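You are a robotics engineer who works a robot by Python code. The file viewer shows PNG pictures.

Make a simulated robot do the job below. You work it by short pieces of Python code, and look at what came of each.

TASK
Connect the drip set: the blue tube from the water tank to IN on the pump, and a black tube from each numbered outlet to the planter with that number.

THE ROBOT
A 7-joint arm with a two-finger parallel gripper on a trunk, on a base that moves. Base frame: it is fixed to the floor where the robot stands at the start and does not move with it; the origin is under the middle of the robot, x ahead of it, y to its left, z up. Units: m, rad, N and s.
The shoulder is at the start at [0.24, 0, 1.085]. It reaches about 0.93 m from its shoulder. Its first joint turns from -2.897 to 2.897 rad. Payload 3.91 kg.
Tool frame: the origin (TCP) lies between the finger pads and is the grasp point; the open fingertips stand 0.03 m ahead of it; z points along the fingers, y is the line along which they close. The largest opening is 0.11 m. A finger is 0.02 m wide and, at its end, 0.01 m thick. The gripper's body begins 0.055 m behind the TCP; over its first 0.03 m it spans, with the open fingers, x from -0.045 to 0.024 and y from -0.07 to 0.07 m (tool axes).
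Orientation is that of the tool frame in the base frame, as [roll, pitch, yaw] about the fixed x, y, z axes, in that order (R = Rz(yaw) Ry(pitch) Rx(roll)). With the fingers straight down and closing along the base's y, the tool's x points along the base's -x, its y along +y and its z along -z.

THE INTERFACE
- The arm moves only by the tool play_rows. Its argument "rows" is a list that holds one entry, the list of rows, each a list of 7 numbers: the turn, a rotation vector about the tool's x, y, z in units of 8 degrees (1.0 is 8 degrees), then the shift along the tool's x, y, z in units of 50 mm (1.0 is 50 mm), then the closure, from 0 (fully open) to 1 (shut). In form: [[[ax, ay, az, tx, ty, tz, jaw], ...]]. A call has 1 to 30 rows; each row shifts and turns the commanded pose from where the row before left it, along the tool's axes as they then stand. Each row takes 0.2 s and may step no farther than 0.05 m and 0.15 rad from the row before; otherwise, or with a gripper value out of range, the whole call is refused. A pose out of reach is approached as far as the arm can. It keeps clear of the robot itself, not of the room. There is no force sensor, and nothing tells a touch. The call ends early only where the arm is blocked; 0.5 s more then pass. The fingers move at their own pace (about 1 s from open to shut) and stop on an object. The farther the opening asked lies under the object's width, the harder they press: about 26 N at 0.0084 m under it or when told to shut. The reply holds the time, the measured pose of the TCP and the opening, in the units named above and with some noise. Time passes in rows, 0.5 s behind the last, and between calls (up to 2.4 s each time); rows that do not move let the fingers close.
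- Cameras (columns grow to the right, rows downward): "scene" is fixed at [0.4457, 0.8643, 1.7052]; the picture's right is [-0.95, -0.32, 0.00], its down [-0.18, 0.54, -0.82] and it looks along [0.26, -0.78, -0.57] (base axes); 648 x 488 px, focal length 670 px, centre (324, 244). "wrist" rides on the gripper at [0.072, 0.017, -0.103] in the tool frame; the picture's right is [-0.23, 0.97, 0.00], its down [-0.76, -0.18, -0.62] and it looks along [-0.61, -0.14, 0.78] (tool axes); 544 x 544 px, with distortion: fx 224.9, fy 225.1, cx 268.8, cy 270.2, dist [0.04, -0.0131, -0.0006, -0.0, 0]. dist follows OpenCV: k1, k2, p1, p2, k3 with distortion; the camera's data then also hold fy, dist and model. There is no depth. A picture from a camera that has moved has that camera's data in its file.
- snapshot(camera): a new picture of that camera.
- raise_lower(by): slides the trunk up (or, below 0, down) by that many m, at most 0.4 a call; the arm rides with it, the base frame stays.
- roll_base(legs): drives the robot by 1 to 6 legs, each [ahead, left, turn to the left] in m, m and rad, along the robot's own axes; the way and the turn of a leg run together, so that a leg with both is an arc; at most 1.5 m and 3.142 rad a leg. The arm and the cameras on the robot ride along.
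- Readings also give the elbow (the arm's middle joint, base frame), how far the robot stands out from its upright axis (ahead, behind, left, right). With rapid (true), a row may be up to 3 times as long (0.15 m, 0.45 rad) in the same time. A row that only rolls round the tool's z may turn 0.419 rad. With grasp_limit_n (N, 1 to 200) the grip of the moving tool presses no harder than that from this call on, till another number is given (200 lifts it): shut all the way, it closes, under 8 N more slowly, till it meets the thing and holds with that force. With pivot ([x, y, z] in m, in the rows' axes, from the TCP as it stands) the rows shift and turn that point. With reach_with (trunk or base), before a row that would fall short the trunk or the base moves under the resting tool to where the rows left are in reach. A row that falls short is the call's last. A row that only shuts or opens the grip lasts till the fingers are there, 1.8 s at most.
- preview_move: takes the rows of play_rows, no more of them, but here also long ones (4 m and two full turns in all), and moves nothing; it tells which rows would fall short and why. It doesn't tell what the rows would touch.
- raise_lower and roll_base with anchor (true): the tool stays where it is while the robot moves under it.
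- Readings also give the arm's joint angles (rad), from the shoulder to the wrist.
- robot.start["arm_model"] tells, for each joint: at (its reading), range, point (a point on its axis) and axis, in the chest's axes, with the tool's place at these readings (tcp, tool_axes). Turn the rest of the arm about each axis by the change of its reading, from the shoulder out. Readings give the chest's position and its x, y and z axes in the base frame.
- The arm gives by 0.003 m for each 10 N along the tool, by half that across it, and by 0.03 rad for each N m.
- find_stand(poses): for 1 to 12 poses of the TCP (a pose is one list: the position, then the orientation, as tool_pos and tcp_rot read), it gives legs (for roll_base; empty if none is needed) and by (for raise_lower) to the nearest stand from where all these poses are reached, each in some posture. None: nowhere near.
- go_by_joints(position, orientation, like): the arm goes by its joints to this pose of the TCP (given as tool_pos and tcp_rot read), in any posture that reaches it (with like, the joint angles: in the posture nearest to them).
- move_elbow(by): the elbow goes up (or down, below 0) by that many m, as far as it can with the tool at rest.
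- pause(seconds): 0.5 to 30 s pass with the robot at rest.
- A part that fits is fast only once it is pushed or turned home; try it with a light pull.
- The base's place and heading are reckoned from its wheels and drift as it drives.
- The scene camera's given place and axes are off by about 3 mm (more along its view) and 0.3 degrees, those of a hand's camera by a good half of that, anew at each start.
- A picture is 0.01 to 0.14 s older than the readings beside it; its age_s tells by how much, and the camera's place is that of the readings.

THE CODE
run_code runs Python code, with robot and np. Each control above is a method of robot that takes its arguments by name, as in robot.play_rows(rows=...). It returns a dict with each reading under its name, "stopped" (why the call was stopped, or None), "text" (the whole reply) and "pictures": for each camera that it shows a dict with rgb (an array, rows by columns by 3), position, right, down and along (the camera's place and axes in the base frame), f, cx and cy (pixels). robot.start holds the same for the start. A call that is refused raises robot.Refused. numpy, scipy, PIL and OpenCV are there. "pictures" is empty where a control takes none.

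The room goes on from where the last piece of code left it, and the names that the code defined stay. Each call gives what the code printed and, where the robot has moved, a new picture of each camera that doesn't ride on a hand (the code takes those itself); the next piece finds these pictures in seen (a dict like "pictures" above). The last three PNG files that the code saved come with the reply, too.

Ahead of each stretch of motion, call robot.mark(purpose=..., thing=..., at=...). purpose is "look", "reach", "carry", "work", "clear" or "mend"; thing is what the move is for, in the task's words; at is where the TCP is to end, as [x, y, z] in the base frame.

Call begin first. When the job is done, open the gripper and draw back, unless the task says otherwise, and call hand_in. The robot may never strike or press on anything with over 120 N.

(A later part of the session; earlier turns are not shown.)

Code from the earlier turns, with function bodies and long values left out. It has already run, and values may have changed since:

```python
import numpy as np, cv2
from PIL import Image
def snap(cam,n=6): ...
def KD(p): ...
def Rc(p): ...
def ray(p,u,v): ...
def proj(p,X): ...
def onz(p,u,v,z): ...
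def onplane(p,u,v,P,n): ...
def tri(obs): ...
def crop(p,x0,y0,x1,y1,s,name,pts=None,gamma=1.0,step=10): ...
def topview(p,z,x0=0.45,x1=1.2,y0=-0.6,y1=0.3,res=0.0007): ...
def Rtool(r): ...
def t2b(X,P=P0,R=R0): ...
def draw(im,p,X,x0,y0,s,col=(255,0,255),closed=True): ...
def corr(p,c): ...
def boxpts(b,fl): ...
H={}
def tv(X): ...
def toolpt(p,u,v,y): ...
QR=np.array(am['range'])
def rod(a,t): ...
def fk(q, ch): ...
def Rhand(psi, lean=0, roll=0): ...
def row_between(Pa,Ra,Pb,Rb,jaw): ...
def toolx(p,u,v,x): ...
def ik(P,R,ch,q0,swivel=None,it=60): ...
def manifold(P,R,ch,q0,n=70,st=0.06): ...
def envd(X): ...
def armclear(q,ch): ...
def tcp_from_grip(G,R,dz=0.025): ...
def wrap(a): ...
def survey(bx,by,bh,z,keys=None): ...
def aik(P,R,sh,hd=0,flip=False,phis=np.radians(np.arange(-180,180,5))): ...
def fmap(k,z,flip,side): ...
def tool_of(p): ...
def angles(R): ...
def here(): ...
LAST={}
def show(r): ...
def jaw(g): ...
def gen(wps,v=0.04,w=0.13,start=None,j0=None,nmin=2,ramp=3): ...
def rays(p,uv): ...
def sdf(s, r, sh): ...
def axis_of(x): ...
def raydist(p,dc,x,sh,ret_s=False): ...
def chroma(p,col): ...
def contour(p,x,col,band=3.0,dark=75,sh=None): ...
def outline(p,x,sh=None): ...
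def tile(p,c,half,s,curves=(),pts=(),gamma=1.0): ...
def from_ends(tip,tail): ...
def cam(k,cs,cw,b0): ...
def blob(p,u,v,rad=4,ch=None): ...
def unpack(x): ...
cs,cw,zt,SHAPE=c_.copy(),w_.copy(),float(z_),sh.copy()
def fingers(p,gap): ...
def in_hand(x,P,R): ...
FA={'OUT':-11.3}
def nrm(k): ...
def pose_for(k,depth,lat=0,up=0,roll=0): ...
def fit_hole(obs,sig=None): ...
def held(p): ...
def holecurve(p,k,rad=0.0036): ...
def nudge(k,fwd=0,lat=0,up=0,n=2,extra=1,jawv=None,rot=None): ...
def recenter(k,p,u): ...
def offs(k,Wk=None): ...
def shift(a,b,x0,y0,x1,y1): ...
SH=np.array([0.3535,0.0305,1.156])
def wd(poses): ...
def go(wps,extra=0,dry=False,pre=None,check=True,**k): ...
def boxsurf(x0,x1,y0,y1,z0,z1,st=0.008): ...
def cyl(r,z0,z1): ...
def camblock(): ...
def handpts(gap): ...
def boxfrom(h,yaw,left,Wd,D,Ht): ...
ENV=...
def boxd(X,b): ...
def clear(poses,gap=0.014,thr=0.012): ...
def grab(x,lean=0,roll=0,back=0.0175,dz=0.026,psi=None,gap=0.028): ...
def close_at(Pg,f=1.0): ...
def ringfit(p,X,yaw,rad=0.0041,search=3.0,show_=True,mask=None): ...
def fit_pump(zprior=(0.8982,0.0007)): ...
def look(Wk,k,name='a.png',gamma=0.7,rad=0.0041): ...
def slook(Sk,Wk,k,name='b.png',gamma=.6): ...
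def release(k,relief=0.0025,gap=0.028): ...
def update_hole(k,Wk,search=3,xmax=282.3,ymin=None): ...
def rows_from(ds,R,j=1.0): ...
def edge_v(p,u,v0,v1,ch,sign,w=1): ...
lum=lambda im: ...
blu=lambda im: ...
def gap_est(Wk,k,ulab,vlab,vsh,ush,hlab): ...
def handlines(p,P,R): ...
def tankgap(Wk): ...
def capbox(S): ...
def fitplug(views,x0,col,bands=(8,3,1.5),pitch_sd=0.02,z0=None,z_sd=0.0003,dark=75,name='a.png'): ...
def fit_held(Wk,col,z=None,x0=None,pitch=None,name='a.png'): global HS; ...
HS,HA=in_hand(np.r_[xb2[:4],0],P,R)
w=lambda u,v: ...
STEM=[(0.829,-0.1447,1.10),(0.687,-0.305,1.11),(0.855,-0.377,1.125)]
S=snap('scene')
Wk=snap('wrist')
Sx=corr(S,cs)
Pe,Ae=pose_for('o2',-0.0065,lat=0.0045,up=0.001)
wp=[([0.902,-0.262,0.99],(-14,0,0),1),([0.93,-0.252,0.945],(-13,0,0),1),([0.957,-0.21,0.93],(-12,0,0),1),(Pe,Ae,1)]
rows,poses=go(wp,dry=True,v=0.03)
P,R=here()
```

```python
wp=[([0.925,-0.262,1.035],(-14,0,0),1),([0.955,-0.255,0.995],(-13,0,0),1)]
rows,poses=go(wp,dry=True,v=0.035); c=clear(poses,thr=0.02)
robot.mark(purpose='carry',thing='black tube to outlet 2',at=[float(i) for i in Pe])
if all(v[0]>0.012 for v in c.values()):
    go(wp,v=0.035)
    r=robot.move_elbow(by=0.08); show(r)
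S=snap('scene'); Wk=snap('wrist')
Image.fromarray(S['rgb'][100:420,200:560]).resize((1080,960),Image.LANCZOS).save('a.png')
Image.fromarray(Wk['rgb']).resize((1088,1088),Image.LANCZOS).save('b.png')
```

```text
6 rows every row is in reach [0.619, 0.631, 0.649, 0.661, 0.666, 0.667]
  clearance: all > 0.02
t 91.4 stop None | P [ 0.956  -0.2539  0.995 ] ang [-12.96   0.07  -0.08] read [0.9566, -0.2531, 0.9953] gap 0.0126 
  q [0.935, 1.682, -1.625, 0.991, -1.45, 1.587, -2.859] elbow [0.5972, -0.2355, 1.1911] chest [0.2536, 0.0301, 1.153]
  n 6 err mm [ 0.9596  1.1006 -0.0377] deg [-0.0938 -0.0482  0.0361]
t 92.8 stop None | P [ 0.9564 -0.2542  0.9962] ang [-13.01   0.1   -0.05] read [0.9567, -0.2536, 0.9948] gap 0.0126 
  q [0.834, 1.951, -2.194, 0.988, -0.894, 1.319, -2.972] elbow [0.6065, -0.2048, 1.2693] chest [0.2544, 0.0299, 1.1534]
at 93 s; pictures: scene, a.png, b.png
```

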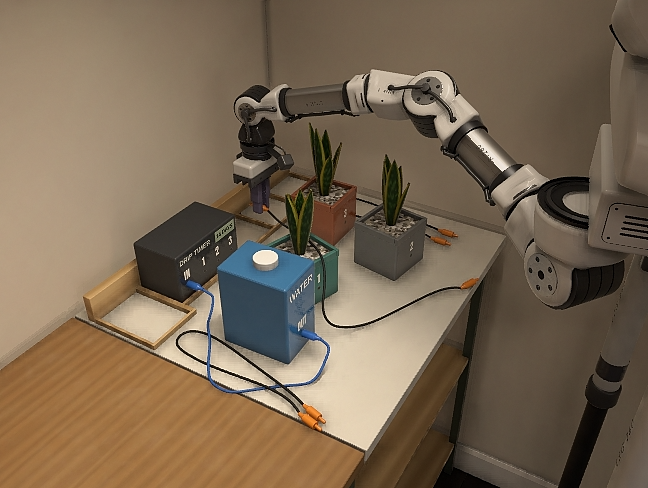

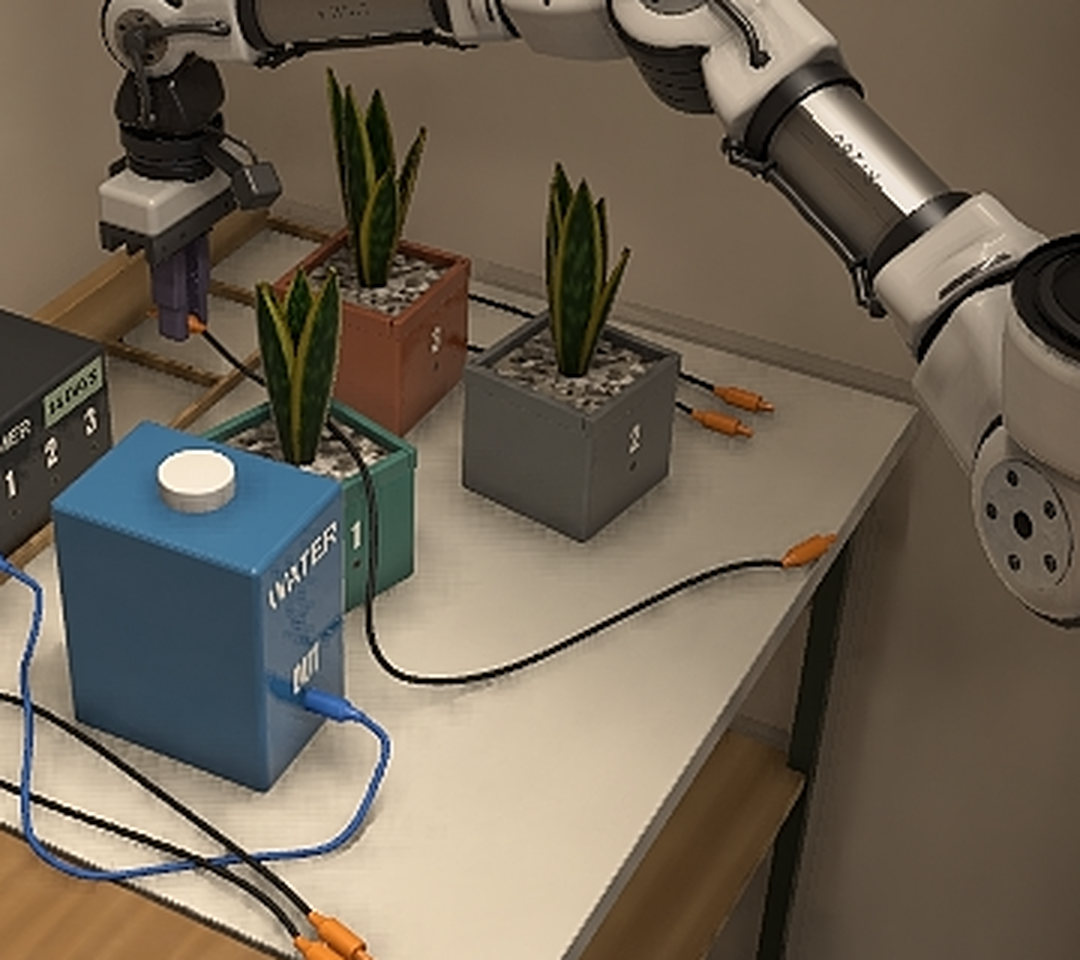

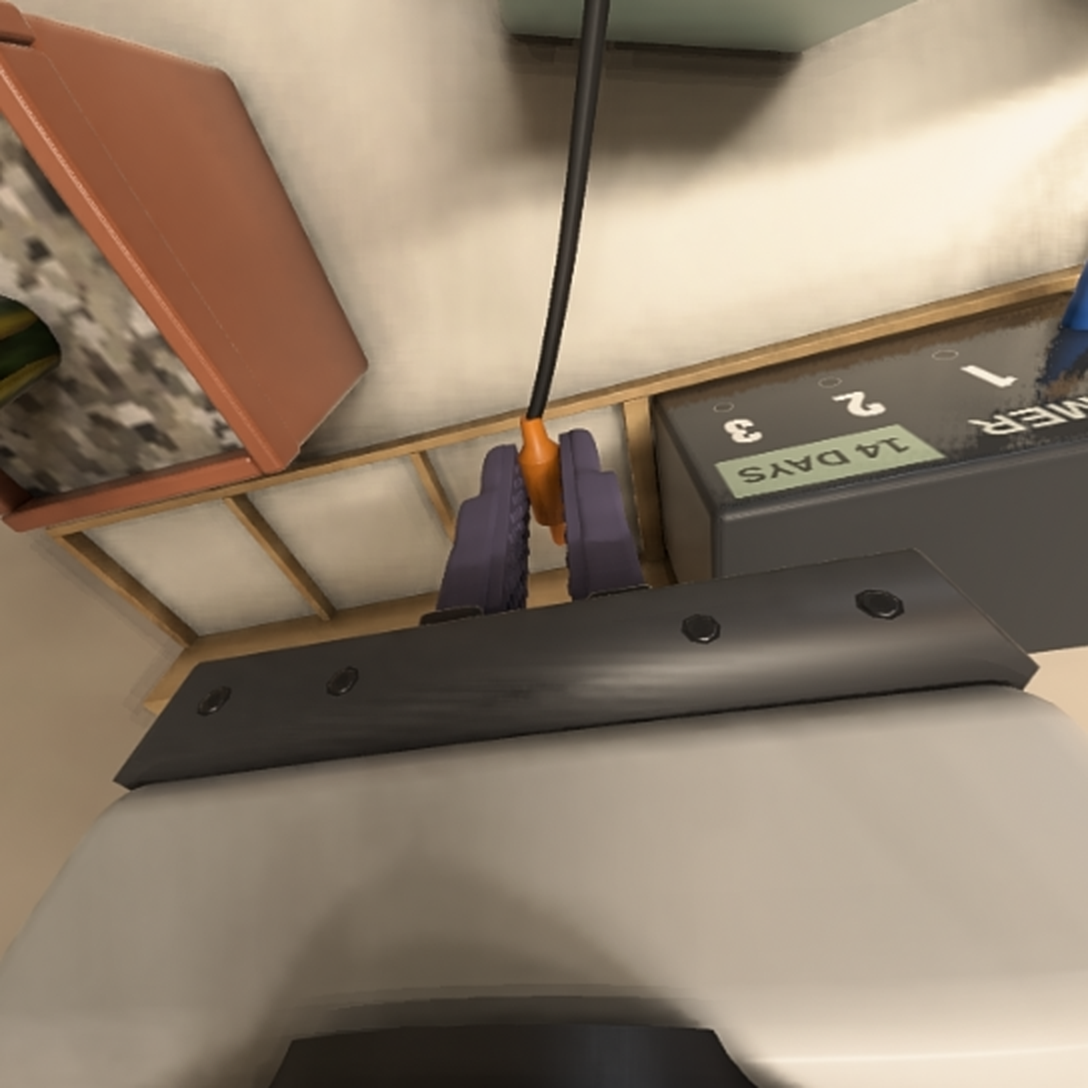

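```python
wp=[([0.957,-0.222,0.95],(-13,0,0),1),([0.965,-0.175,0.929],(-12.5,0,0),1),(Pe,Ae,1)]
rows,poses=go(wp,dry=True,v=0.028); c=clear(poses,thr=0.02)
n_,l_=nrm('o2'); print([round(float((P_+R_@(HS+HA*0.0135)-H['o2'])@n_),4) for P_,R_ in poses])
if all(v[0]>0.009 for v in c.values()):
    go(wp,v=0.028)
S=snap('scene'); Wk=snap('wrist')
Image.fromarray(S['rgb'][100:420,200:560]).resize((1080,960),Image.LANCZOS).save('b.png')
Image.fromarray(Wk['rgb']).resize((1088,1088),Image.LANCZOS).save('c.png')
look(Wk,'o2')
```

```text
9 rows every row is in reach [0.667, 0.664, 0.659, 0.652, 0.648, 0.645, 0.642, 0.641, 0.64]
  clearance: {('cam', 'leaf1'): (0.0079, 4), ('body', 'pump'): (0.0146, 7), ('box', 'pump'): (0.0111, 8)}
[0.0008, -0.0003, -0.0026, -0.0055, -0.0061, -0.0062, -0.0062, -0.0061, -0.006]
tip depth,lat,up mm [   0.68 -121.86   72.16] yaw,pitch [-1.57 -0.31]
at 93 s; pictures: scene, b.png, c.png, a.png
```

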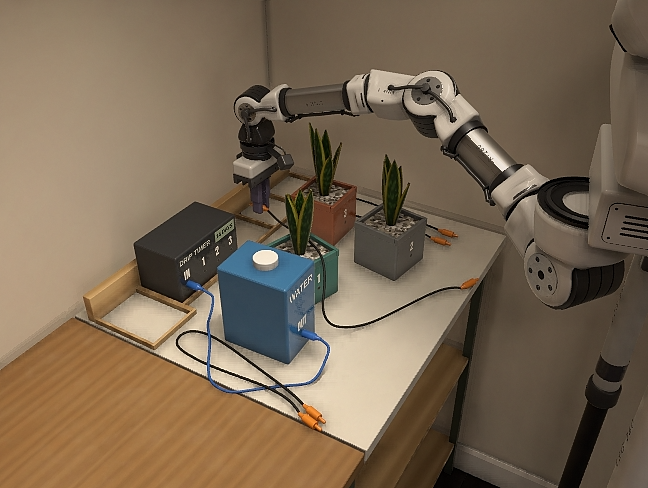

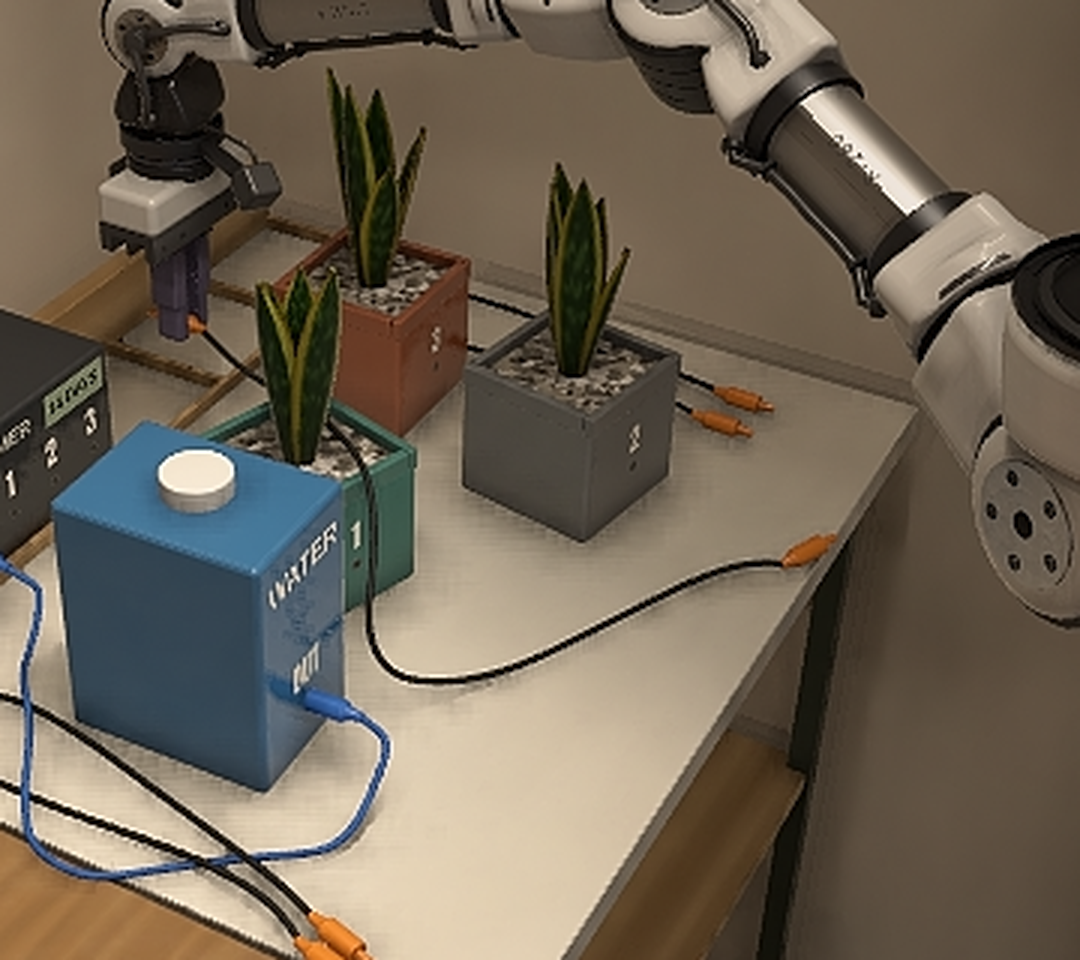

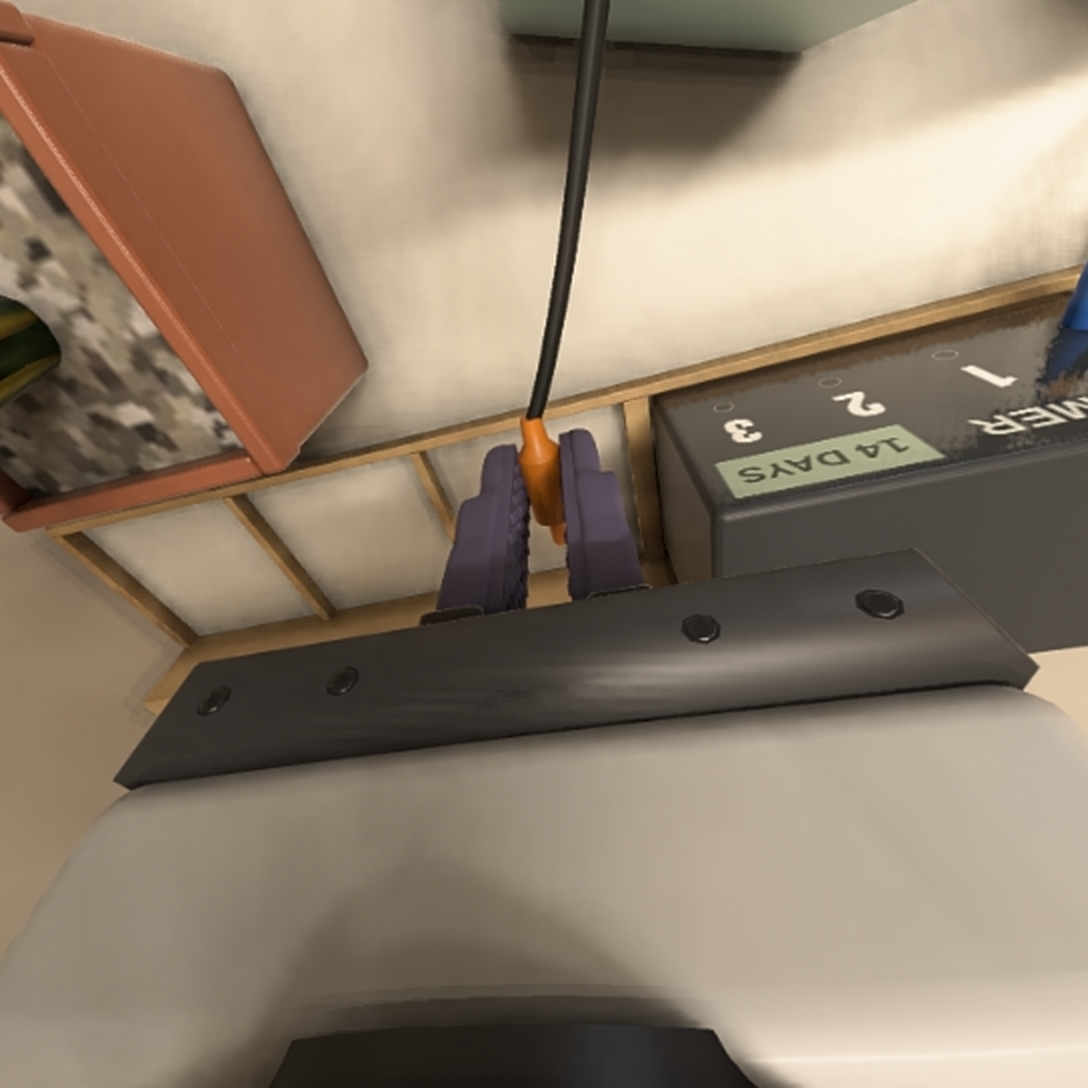

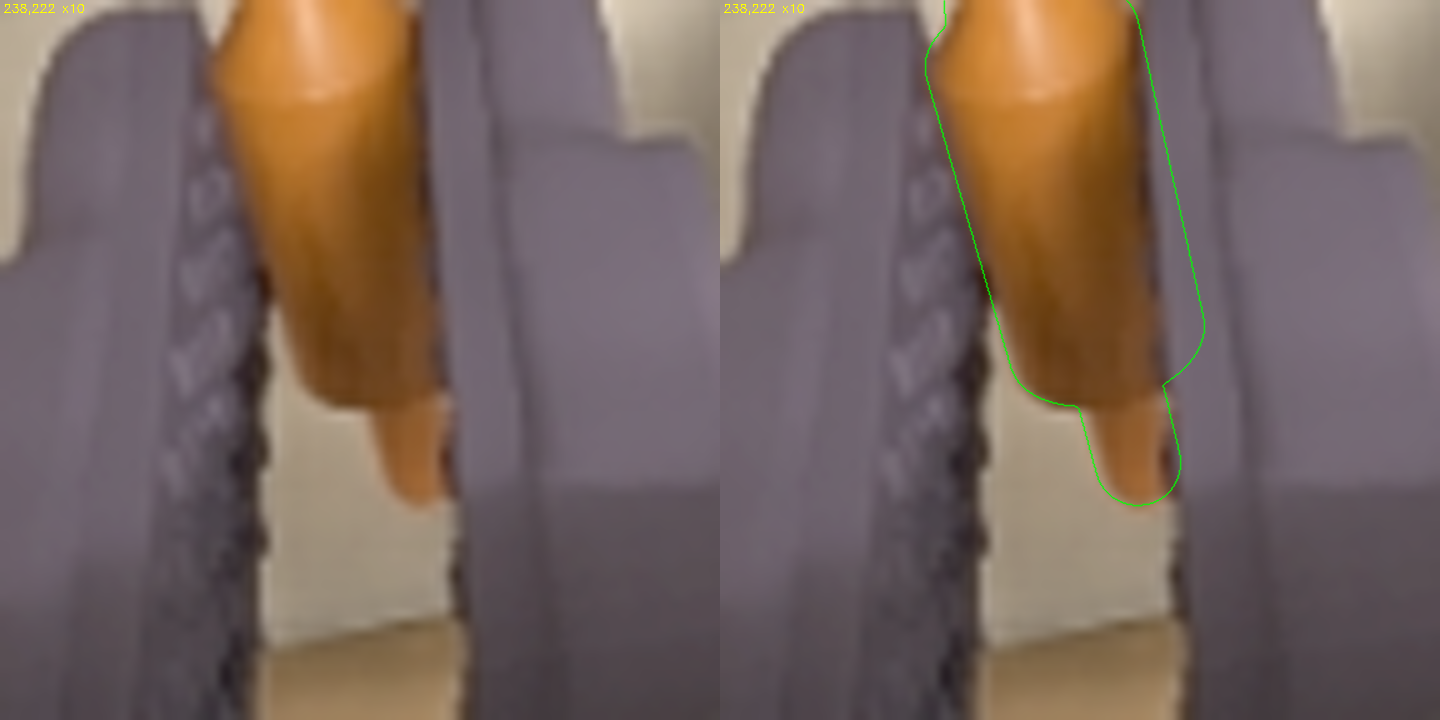

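```python
go(wp,v=0.028)
S=snap('scene'); Wk=snap('wrist')
Image.fromarray(S['rgb'][100:420,200:560]).resize((1080,960),Image.LANCZOS).save('b.png')
Image.fromarray(Wk['rgb']).resize((1088,1088),Image.LANCZOS).save('c.png')
look(Wk,'o2')
```

```text
t 94.9 stop None | P [ 0.9739 -0.13    0.9253] ang [-11.1    0.21   0.49] read [0.9736, -0.1299, 0.9255] gap 0.0126 
  q [0.764, 1.817, -2.042, 1.162, -1.133, 1.251, -2.677] elbow [0.631, -0.194, 1.2265] chest [0.2538, 0.0313, 1.1554]
  n 9 err mm [-0.2477 -0.2045  0.413 ] deg [0.5232 0.0971 0.3416]
tip depth,lat,up mm [-6.8   4.66  1.31] yaw,pitch [ 0.34 -0.2 ]
at 95 s; pictures: scene, b.png, c.png, a.png
```

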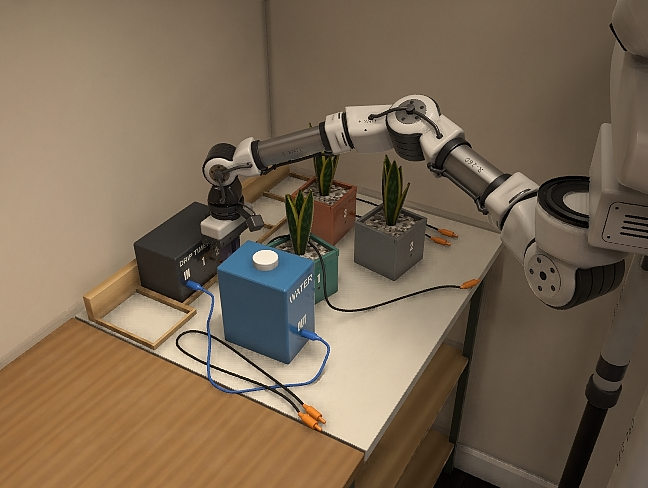

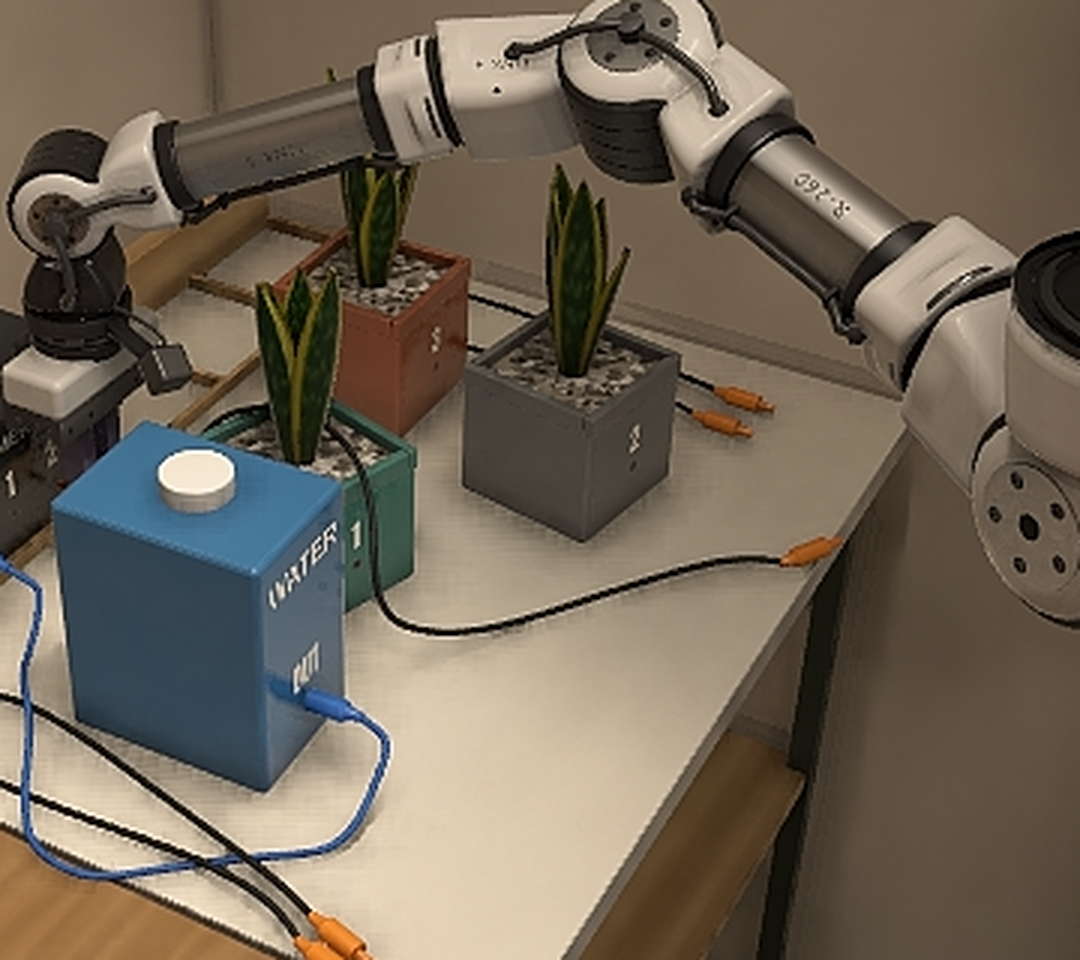

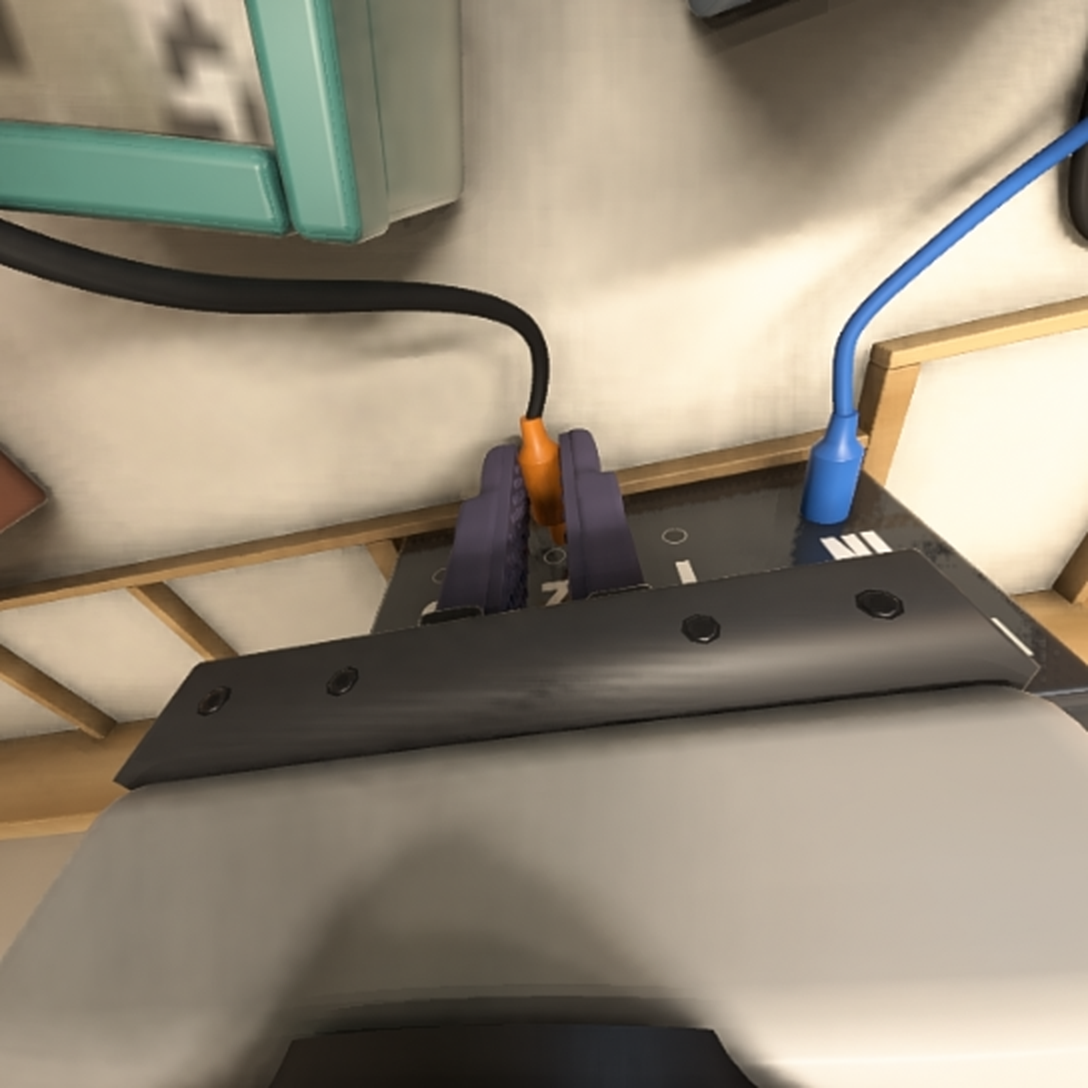

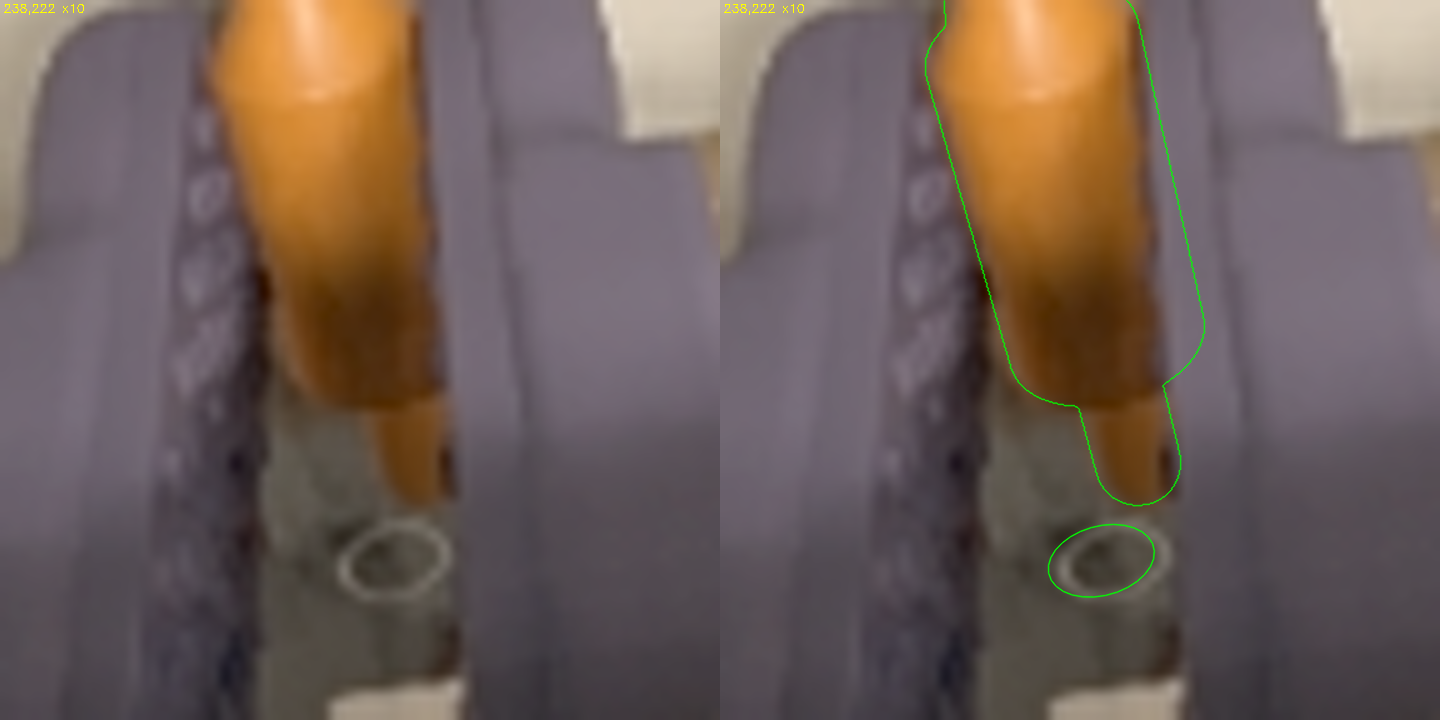

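```python
h0=H['o2'].copy(); u=update_hole('o2',Wk); print(u,(H['o2']-h0)*1000)
o=offs('o2',Wk); print(o*1000)
look(Wk,'o2',name='b.png')
robot.mark(purpose='work',thing='black tube plug into outlet 2',at=[float(i) for i in pose_for('o2',0.0133)[0]])
if abs(o[1])<0.006 and abs(o[2])<0.003:
    nudge('o2',-o[0]-0.001,-o[1],-o[2],n=2,extra=1)
    Wk=snap('wrist'); look(Wk,'o2')
```

```text
  ring [276.9129 277.6172] shift [1.3 0.1] score 23.3
[276.9129 277.6172] [0.433  0.8831 0.0809]
[-7.0467  3.7086  1.2312]
tip depth,lat,up mm [-7.05  3.71  1.23] yaw,pitch [ 0.34 -0.2 ]
t 95.6 stop None | P [ 0.9789 -0.1343  0.9228] ang [-11.18   0.13   0.53] read [0.9799, -0.1338, 0.9224] gap 0.0126 
  q [0.752, 1.803, -2.042, 1.124, -1.133, 1.262, -2.7] elbow [0.6312, -0.1923, 1.2207] chest [0.2538, 0.0312, 1.1554]
  asked [ 6.05 -3.71 -1.23] moved [ 5.78 -3.22 -2.51] rot [ 0.05  0.07 -0.08]
tip depth,lat,up mm [-1.3   0.46 -1.32] yaw,pitch [ 0.26 -0.28]
at 96 s; pictures: scene, b.png, a.png
```

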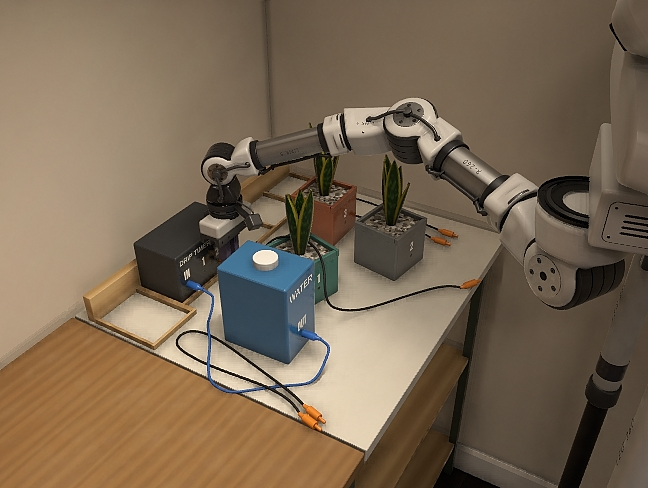

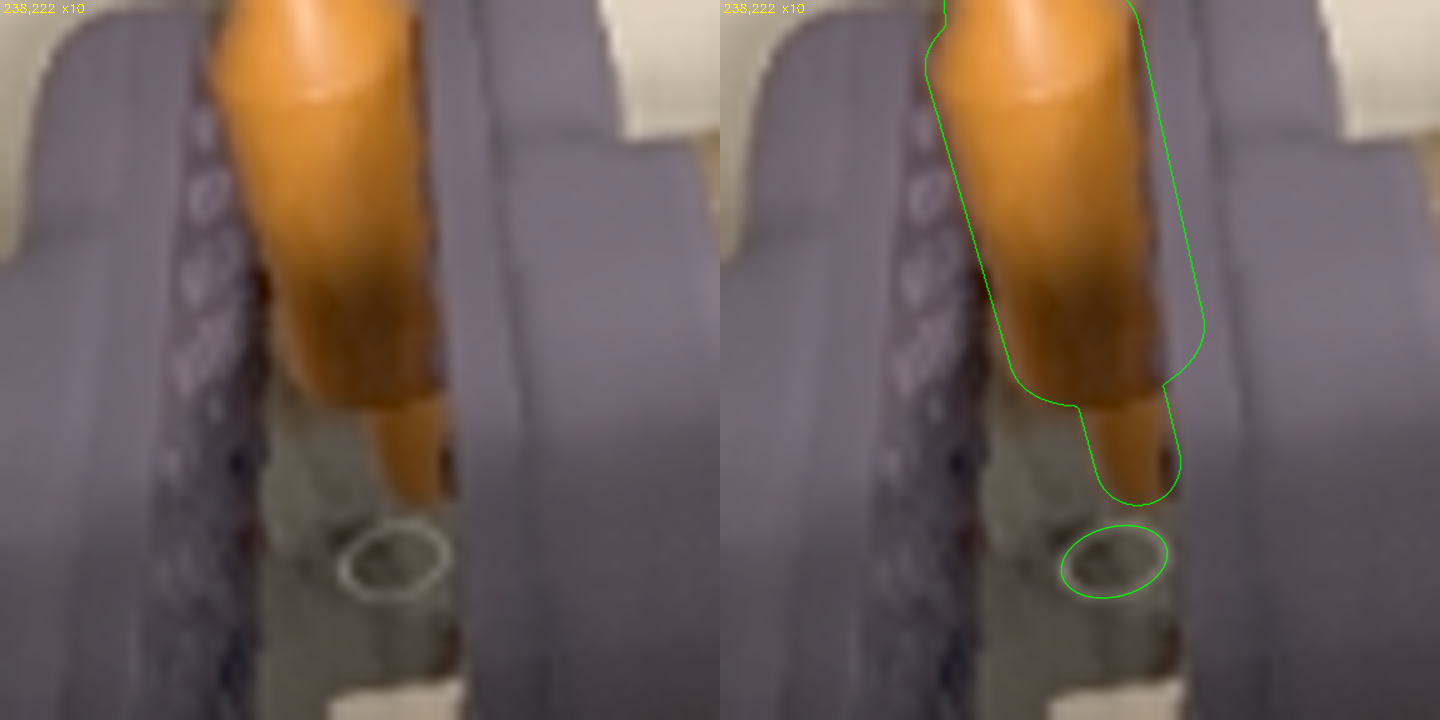

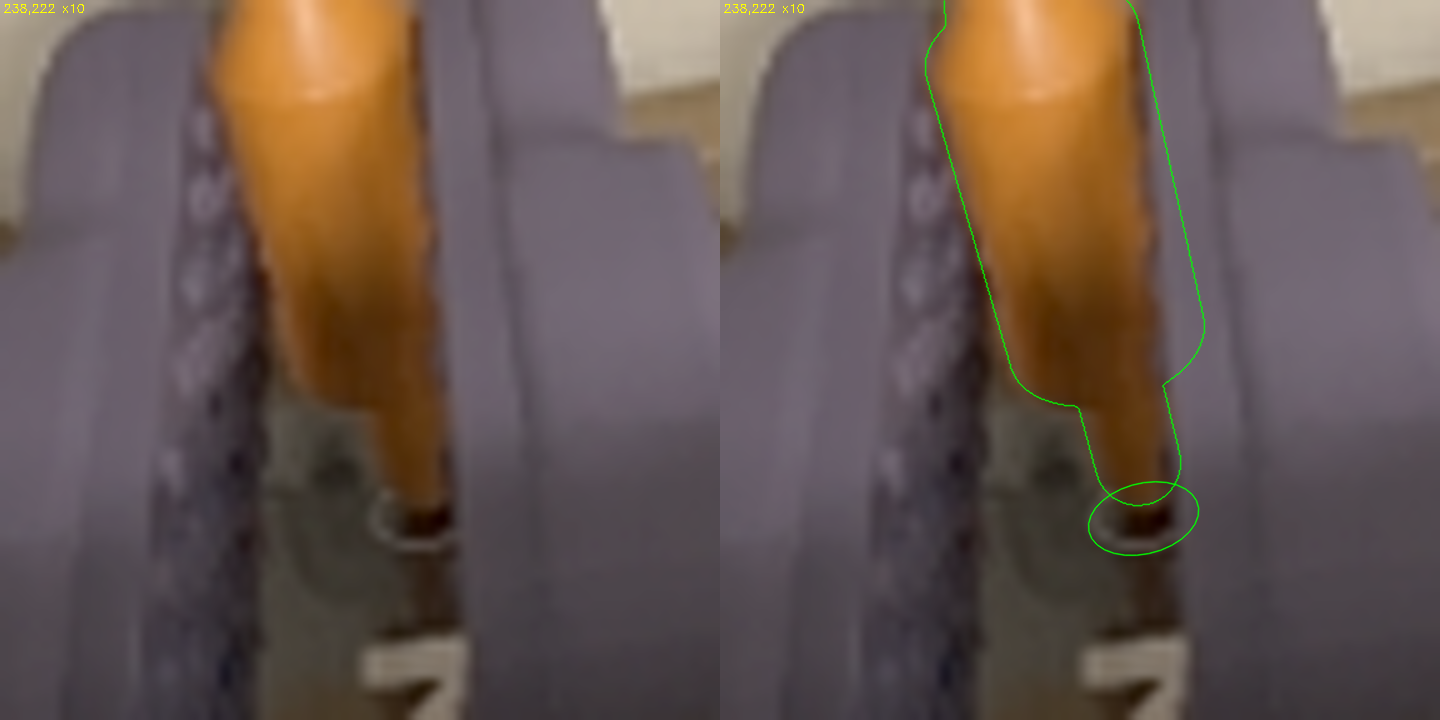

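```python
Wk=snap('wrist'); h0=H['o2'].copy(); u=update_hole('o2',Wk,search=1.5); print((H['o2']-h0)*1000)
o=offs('o2',Wk); print(o*1000); look(Wk,'o2',name='b.png')
```

```text
ring [280.8363 272.5936] shift [ 1.  -0.7] score 22.2
[-0.0851  0.839  -0.2882]
[-1.0507 -0.3432 -1.0362]
tip depth,lat,up mm [-1.05 -0.34 -1.04] yaw,pitch [ 0.26 -0.28]
at 96 s; pictures: b.png
```

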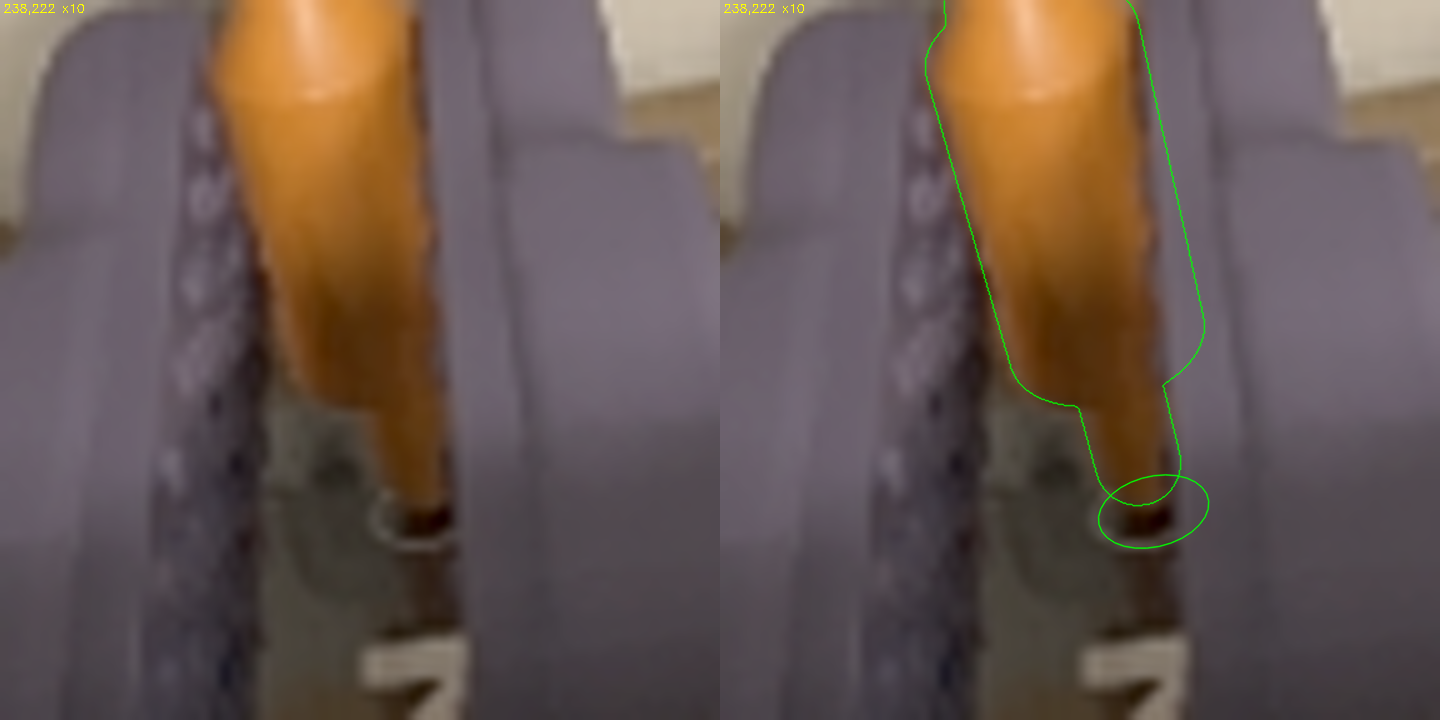

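```python
P,R=here(); nn,l=nrm('o2'); up=np.array([0,0,1.])
r=robot.play_rows(rows=[rows_from([nn*0.0005+up*0.0009,nn*0.0018,nn*0.002,nn*0.002],R)]); show(r)
Wk=snap('wrist'); look(Wk,'o2')
S=snap('scene'); Image.fromarray(S['rgb'][100:420,200:560]).resize((1080,960),Image.LANCZOS).save('b.png')
```

```text
t 96.6 stop None | P [ 0.9842 -0.1357  0.9253] ang [-11.23  -0.01   0.43] read [0.9863, -0.1352, 0.9254] gap 0.0126 
  q [0.737, 1.794, -2.042, 1.086, -1.129, 1.278, -2.716] elbow [0.639, -0.1828, 1.2176] chest [0.2534, 0.0312, 1.1555]
tip depth,lat,up mm [ 4.36 -0.82  1.43] yaw,pitch [ 0.22 -0.42]
at 97 s; pictures: scene, a.png, b.png
```

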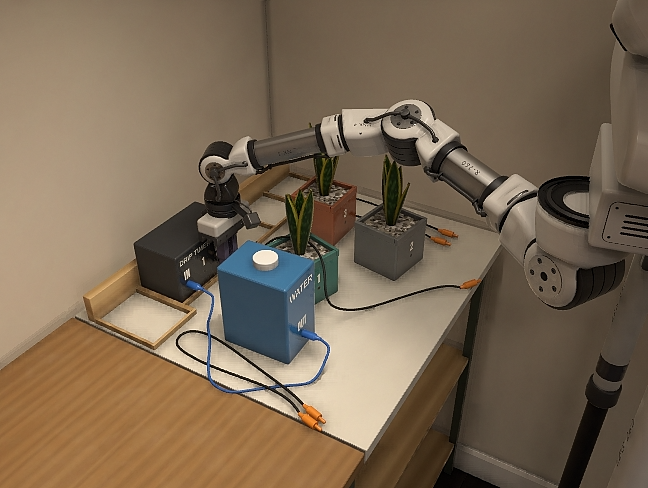

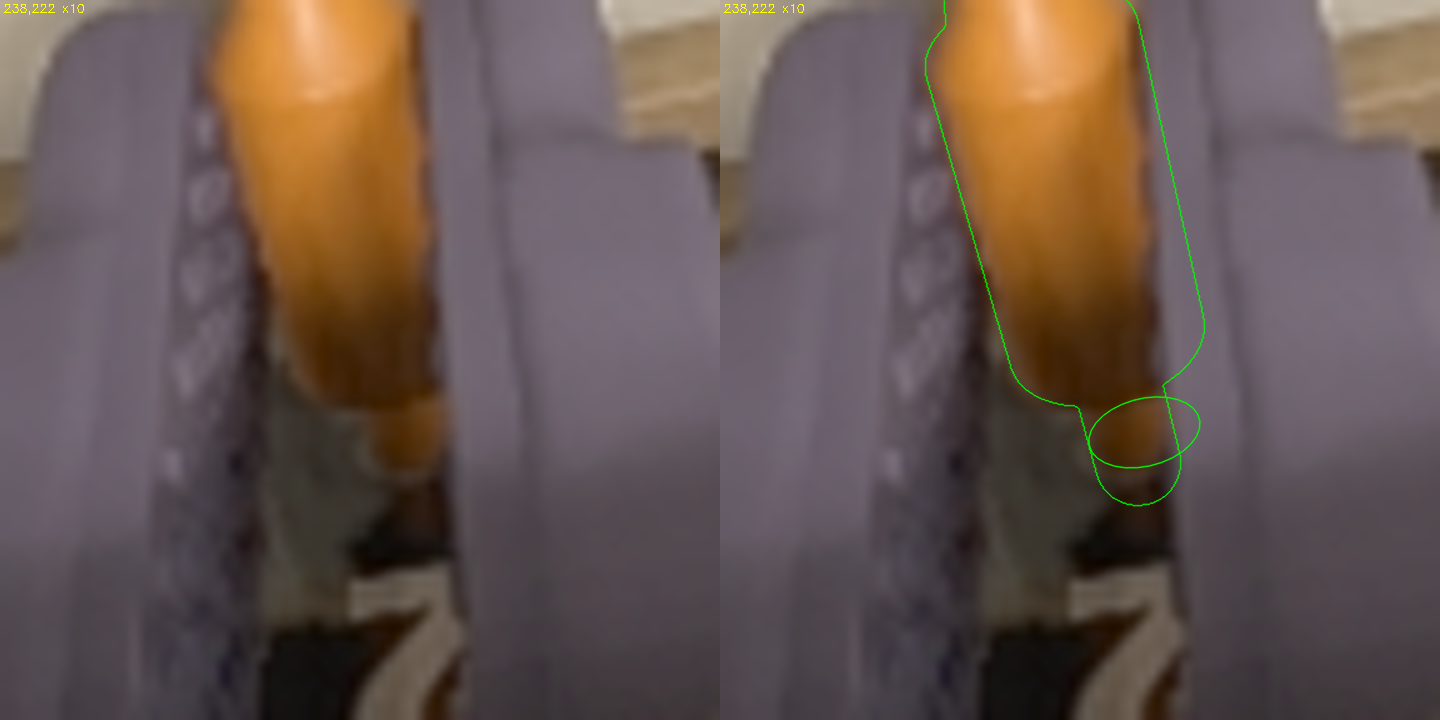

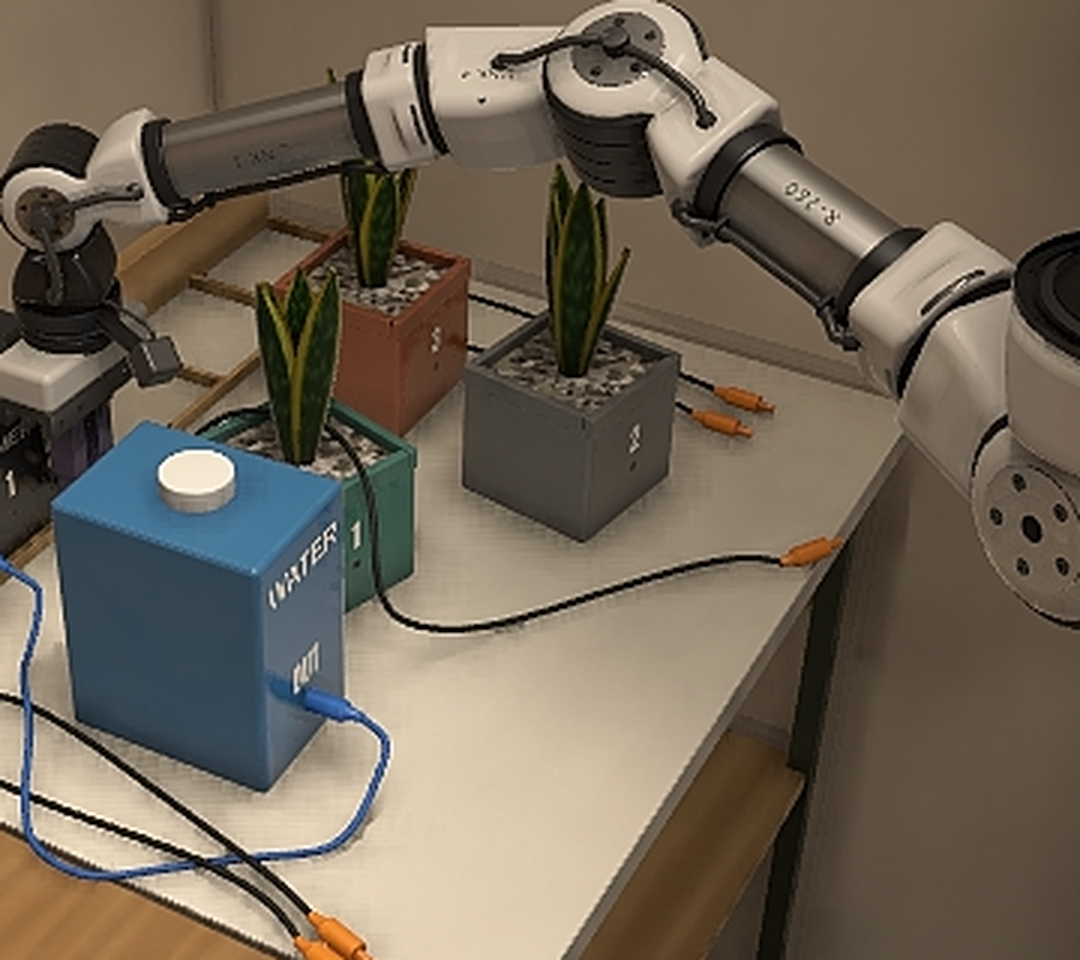

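```python
nudge('o2',0.0125,0,-0.0003,n=5,extra=1)
Wk=snap('wrist'); look(Wk,'o2'); Wo2=Wk
```

```text
t 97.9 stop None | P [ 0.9939 -0.1382  0.9253] ang [-11.35  -0.27   0.12] read [0.9936, -0.1371, 0.9244] gap 0.0126 
  q [0.703, 1.775, -2.042, 1.014, -1.129, 1.3, -2.742] elbow [0.645, -0.1772, 1.2114] chest [0.2545, 0.03, 1.1552]
  asked [12.5  0.  -0.3] moved [ 9.98 -0.53 -0.03] rot [-0.26  0.31 -0.12]
tip depth,lat,up mm [14.22 -1.55  1.26] yaw,pitch [ 0.1  -0.68]
at 98 s; pictures: scene, a.png
```

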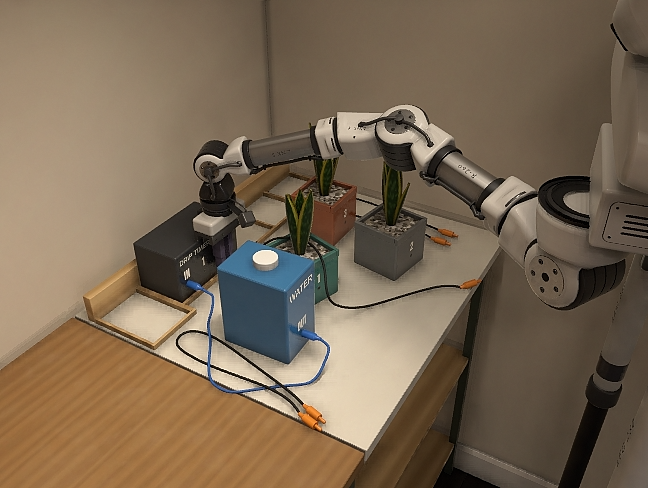

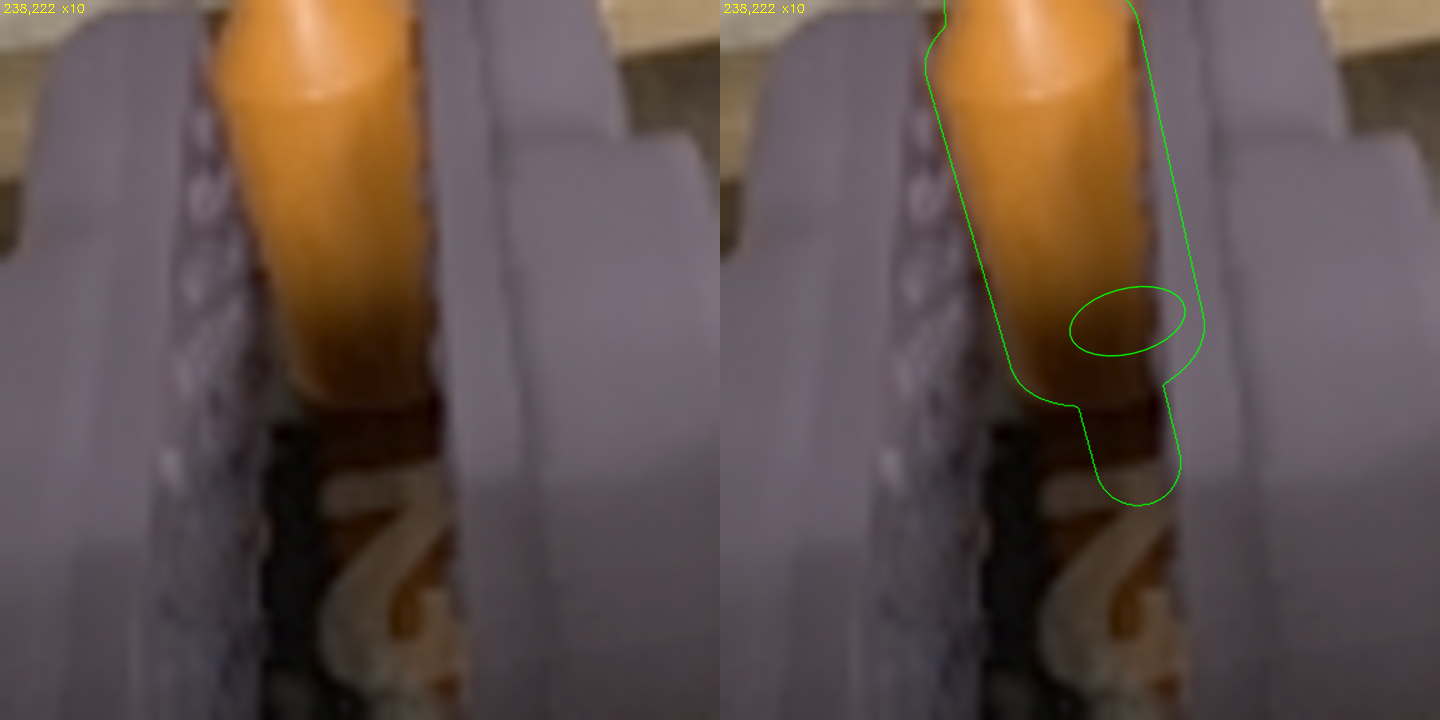

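```python
lum=lambda im: im.mean(2); red=lambda im: im[...,0]
def lab(Wk,u=277,v0=266,v1=276): return edge_v(corr(Wk,cw),u,v0,v1,lambda im: im[...,1],1)
v1=lab(Wo2); print('label',v1,'gap',gap_est(Wo2,'o2',277,v1,262.3,276,0.0137))
nudge('o2',-0.006,0,0,n=2,extra=1)
Wk=snap('wrist'); look(Wk,'o2'); v2=lab(Wk); print('label',v2,'gap',gap_est(Wk,'o2',277,v2,262.3,276,0.0137))
```

```text
label 268.40000000000055 gap 0.03304365340561682
t 98.7 stop None | P [ 0.9927 -0.1372  0.9234] ang [-11.31   0.51   0.26] read [0.9933, -0.137, 0.924] gap 0.0126 
  q [0.717, 1.784, -2.04, 1.045, -1.136, 1.279, -2.728] elbow [0.6423, -0.1803, 1.2148] chest [0.2549, 0.03, 1.1555]
  asked [-6.  0.  0.] moved [-1.34  0.77 -1.86] rot [-0.01 -0.79  0.03]
tip depth,lat,up mm [13.23 -0.7  -0.18] yaw,pitch [0.13 0.1 ]
label 268.5500000000006 gap 0.06493137009012963
at 99 s; pictures: scene, a.png
```

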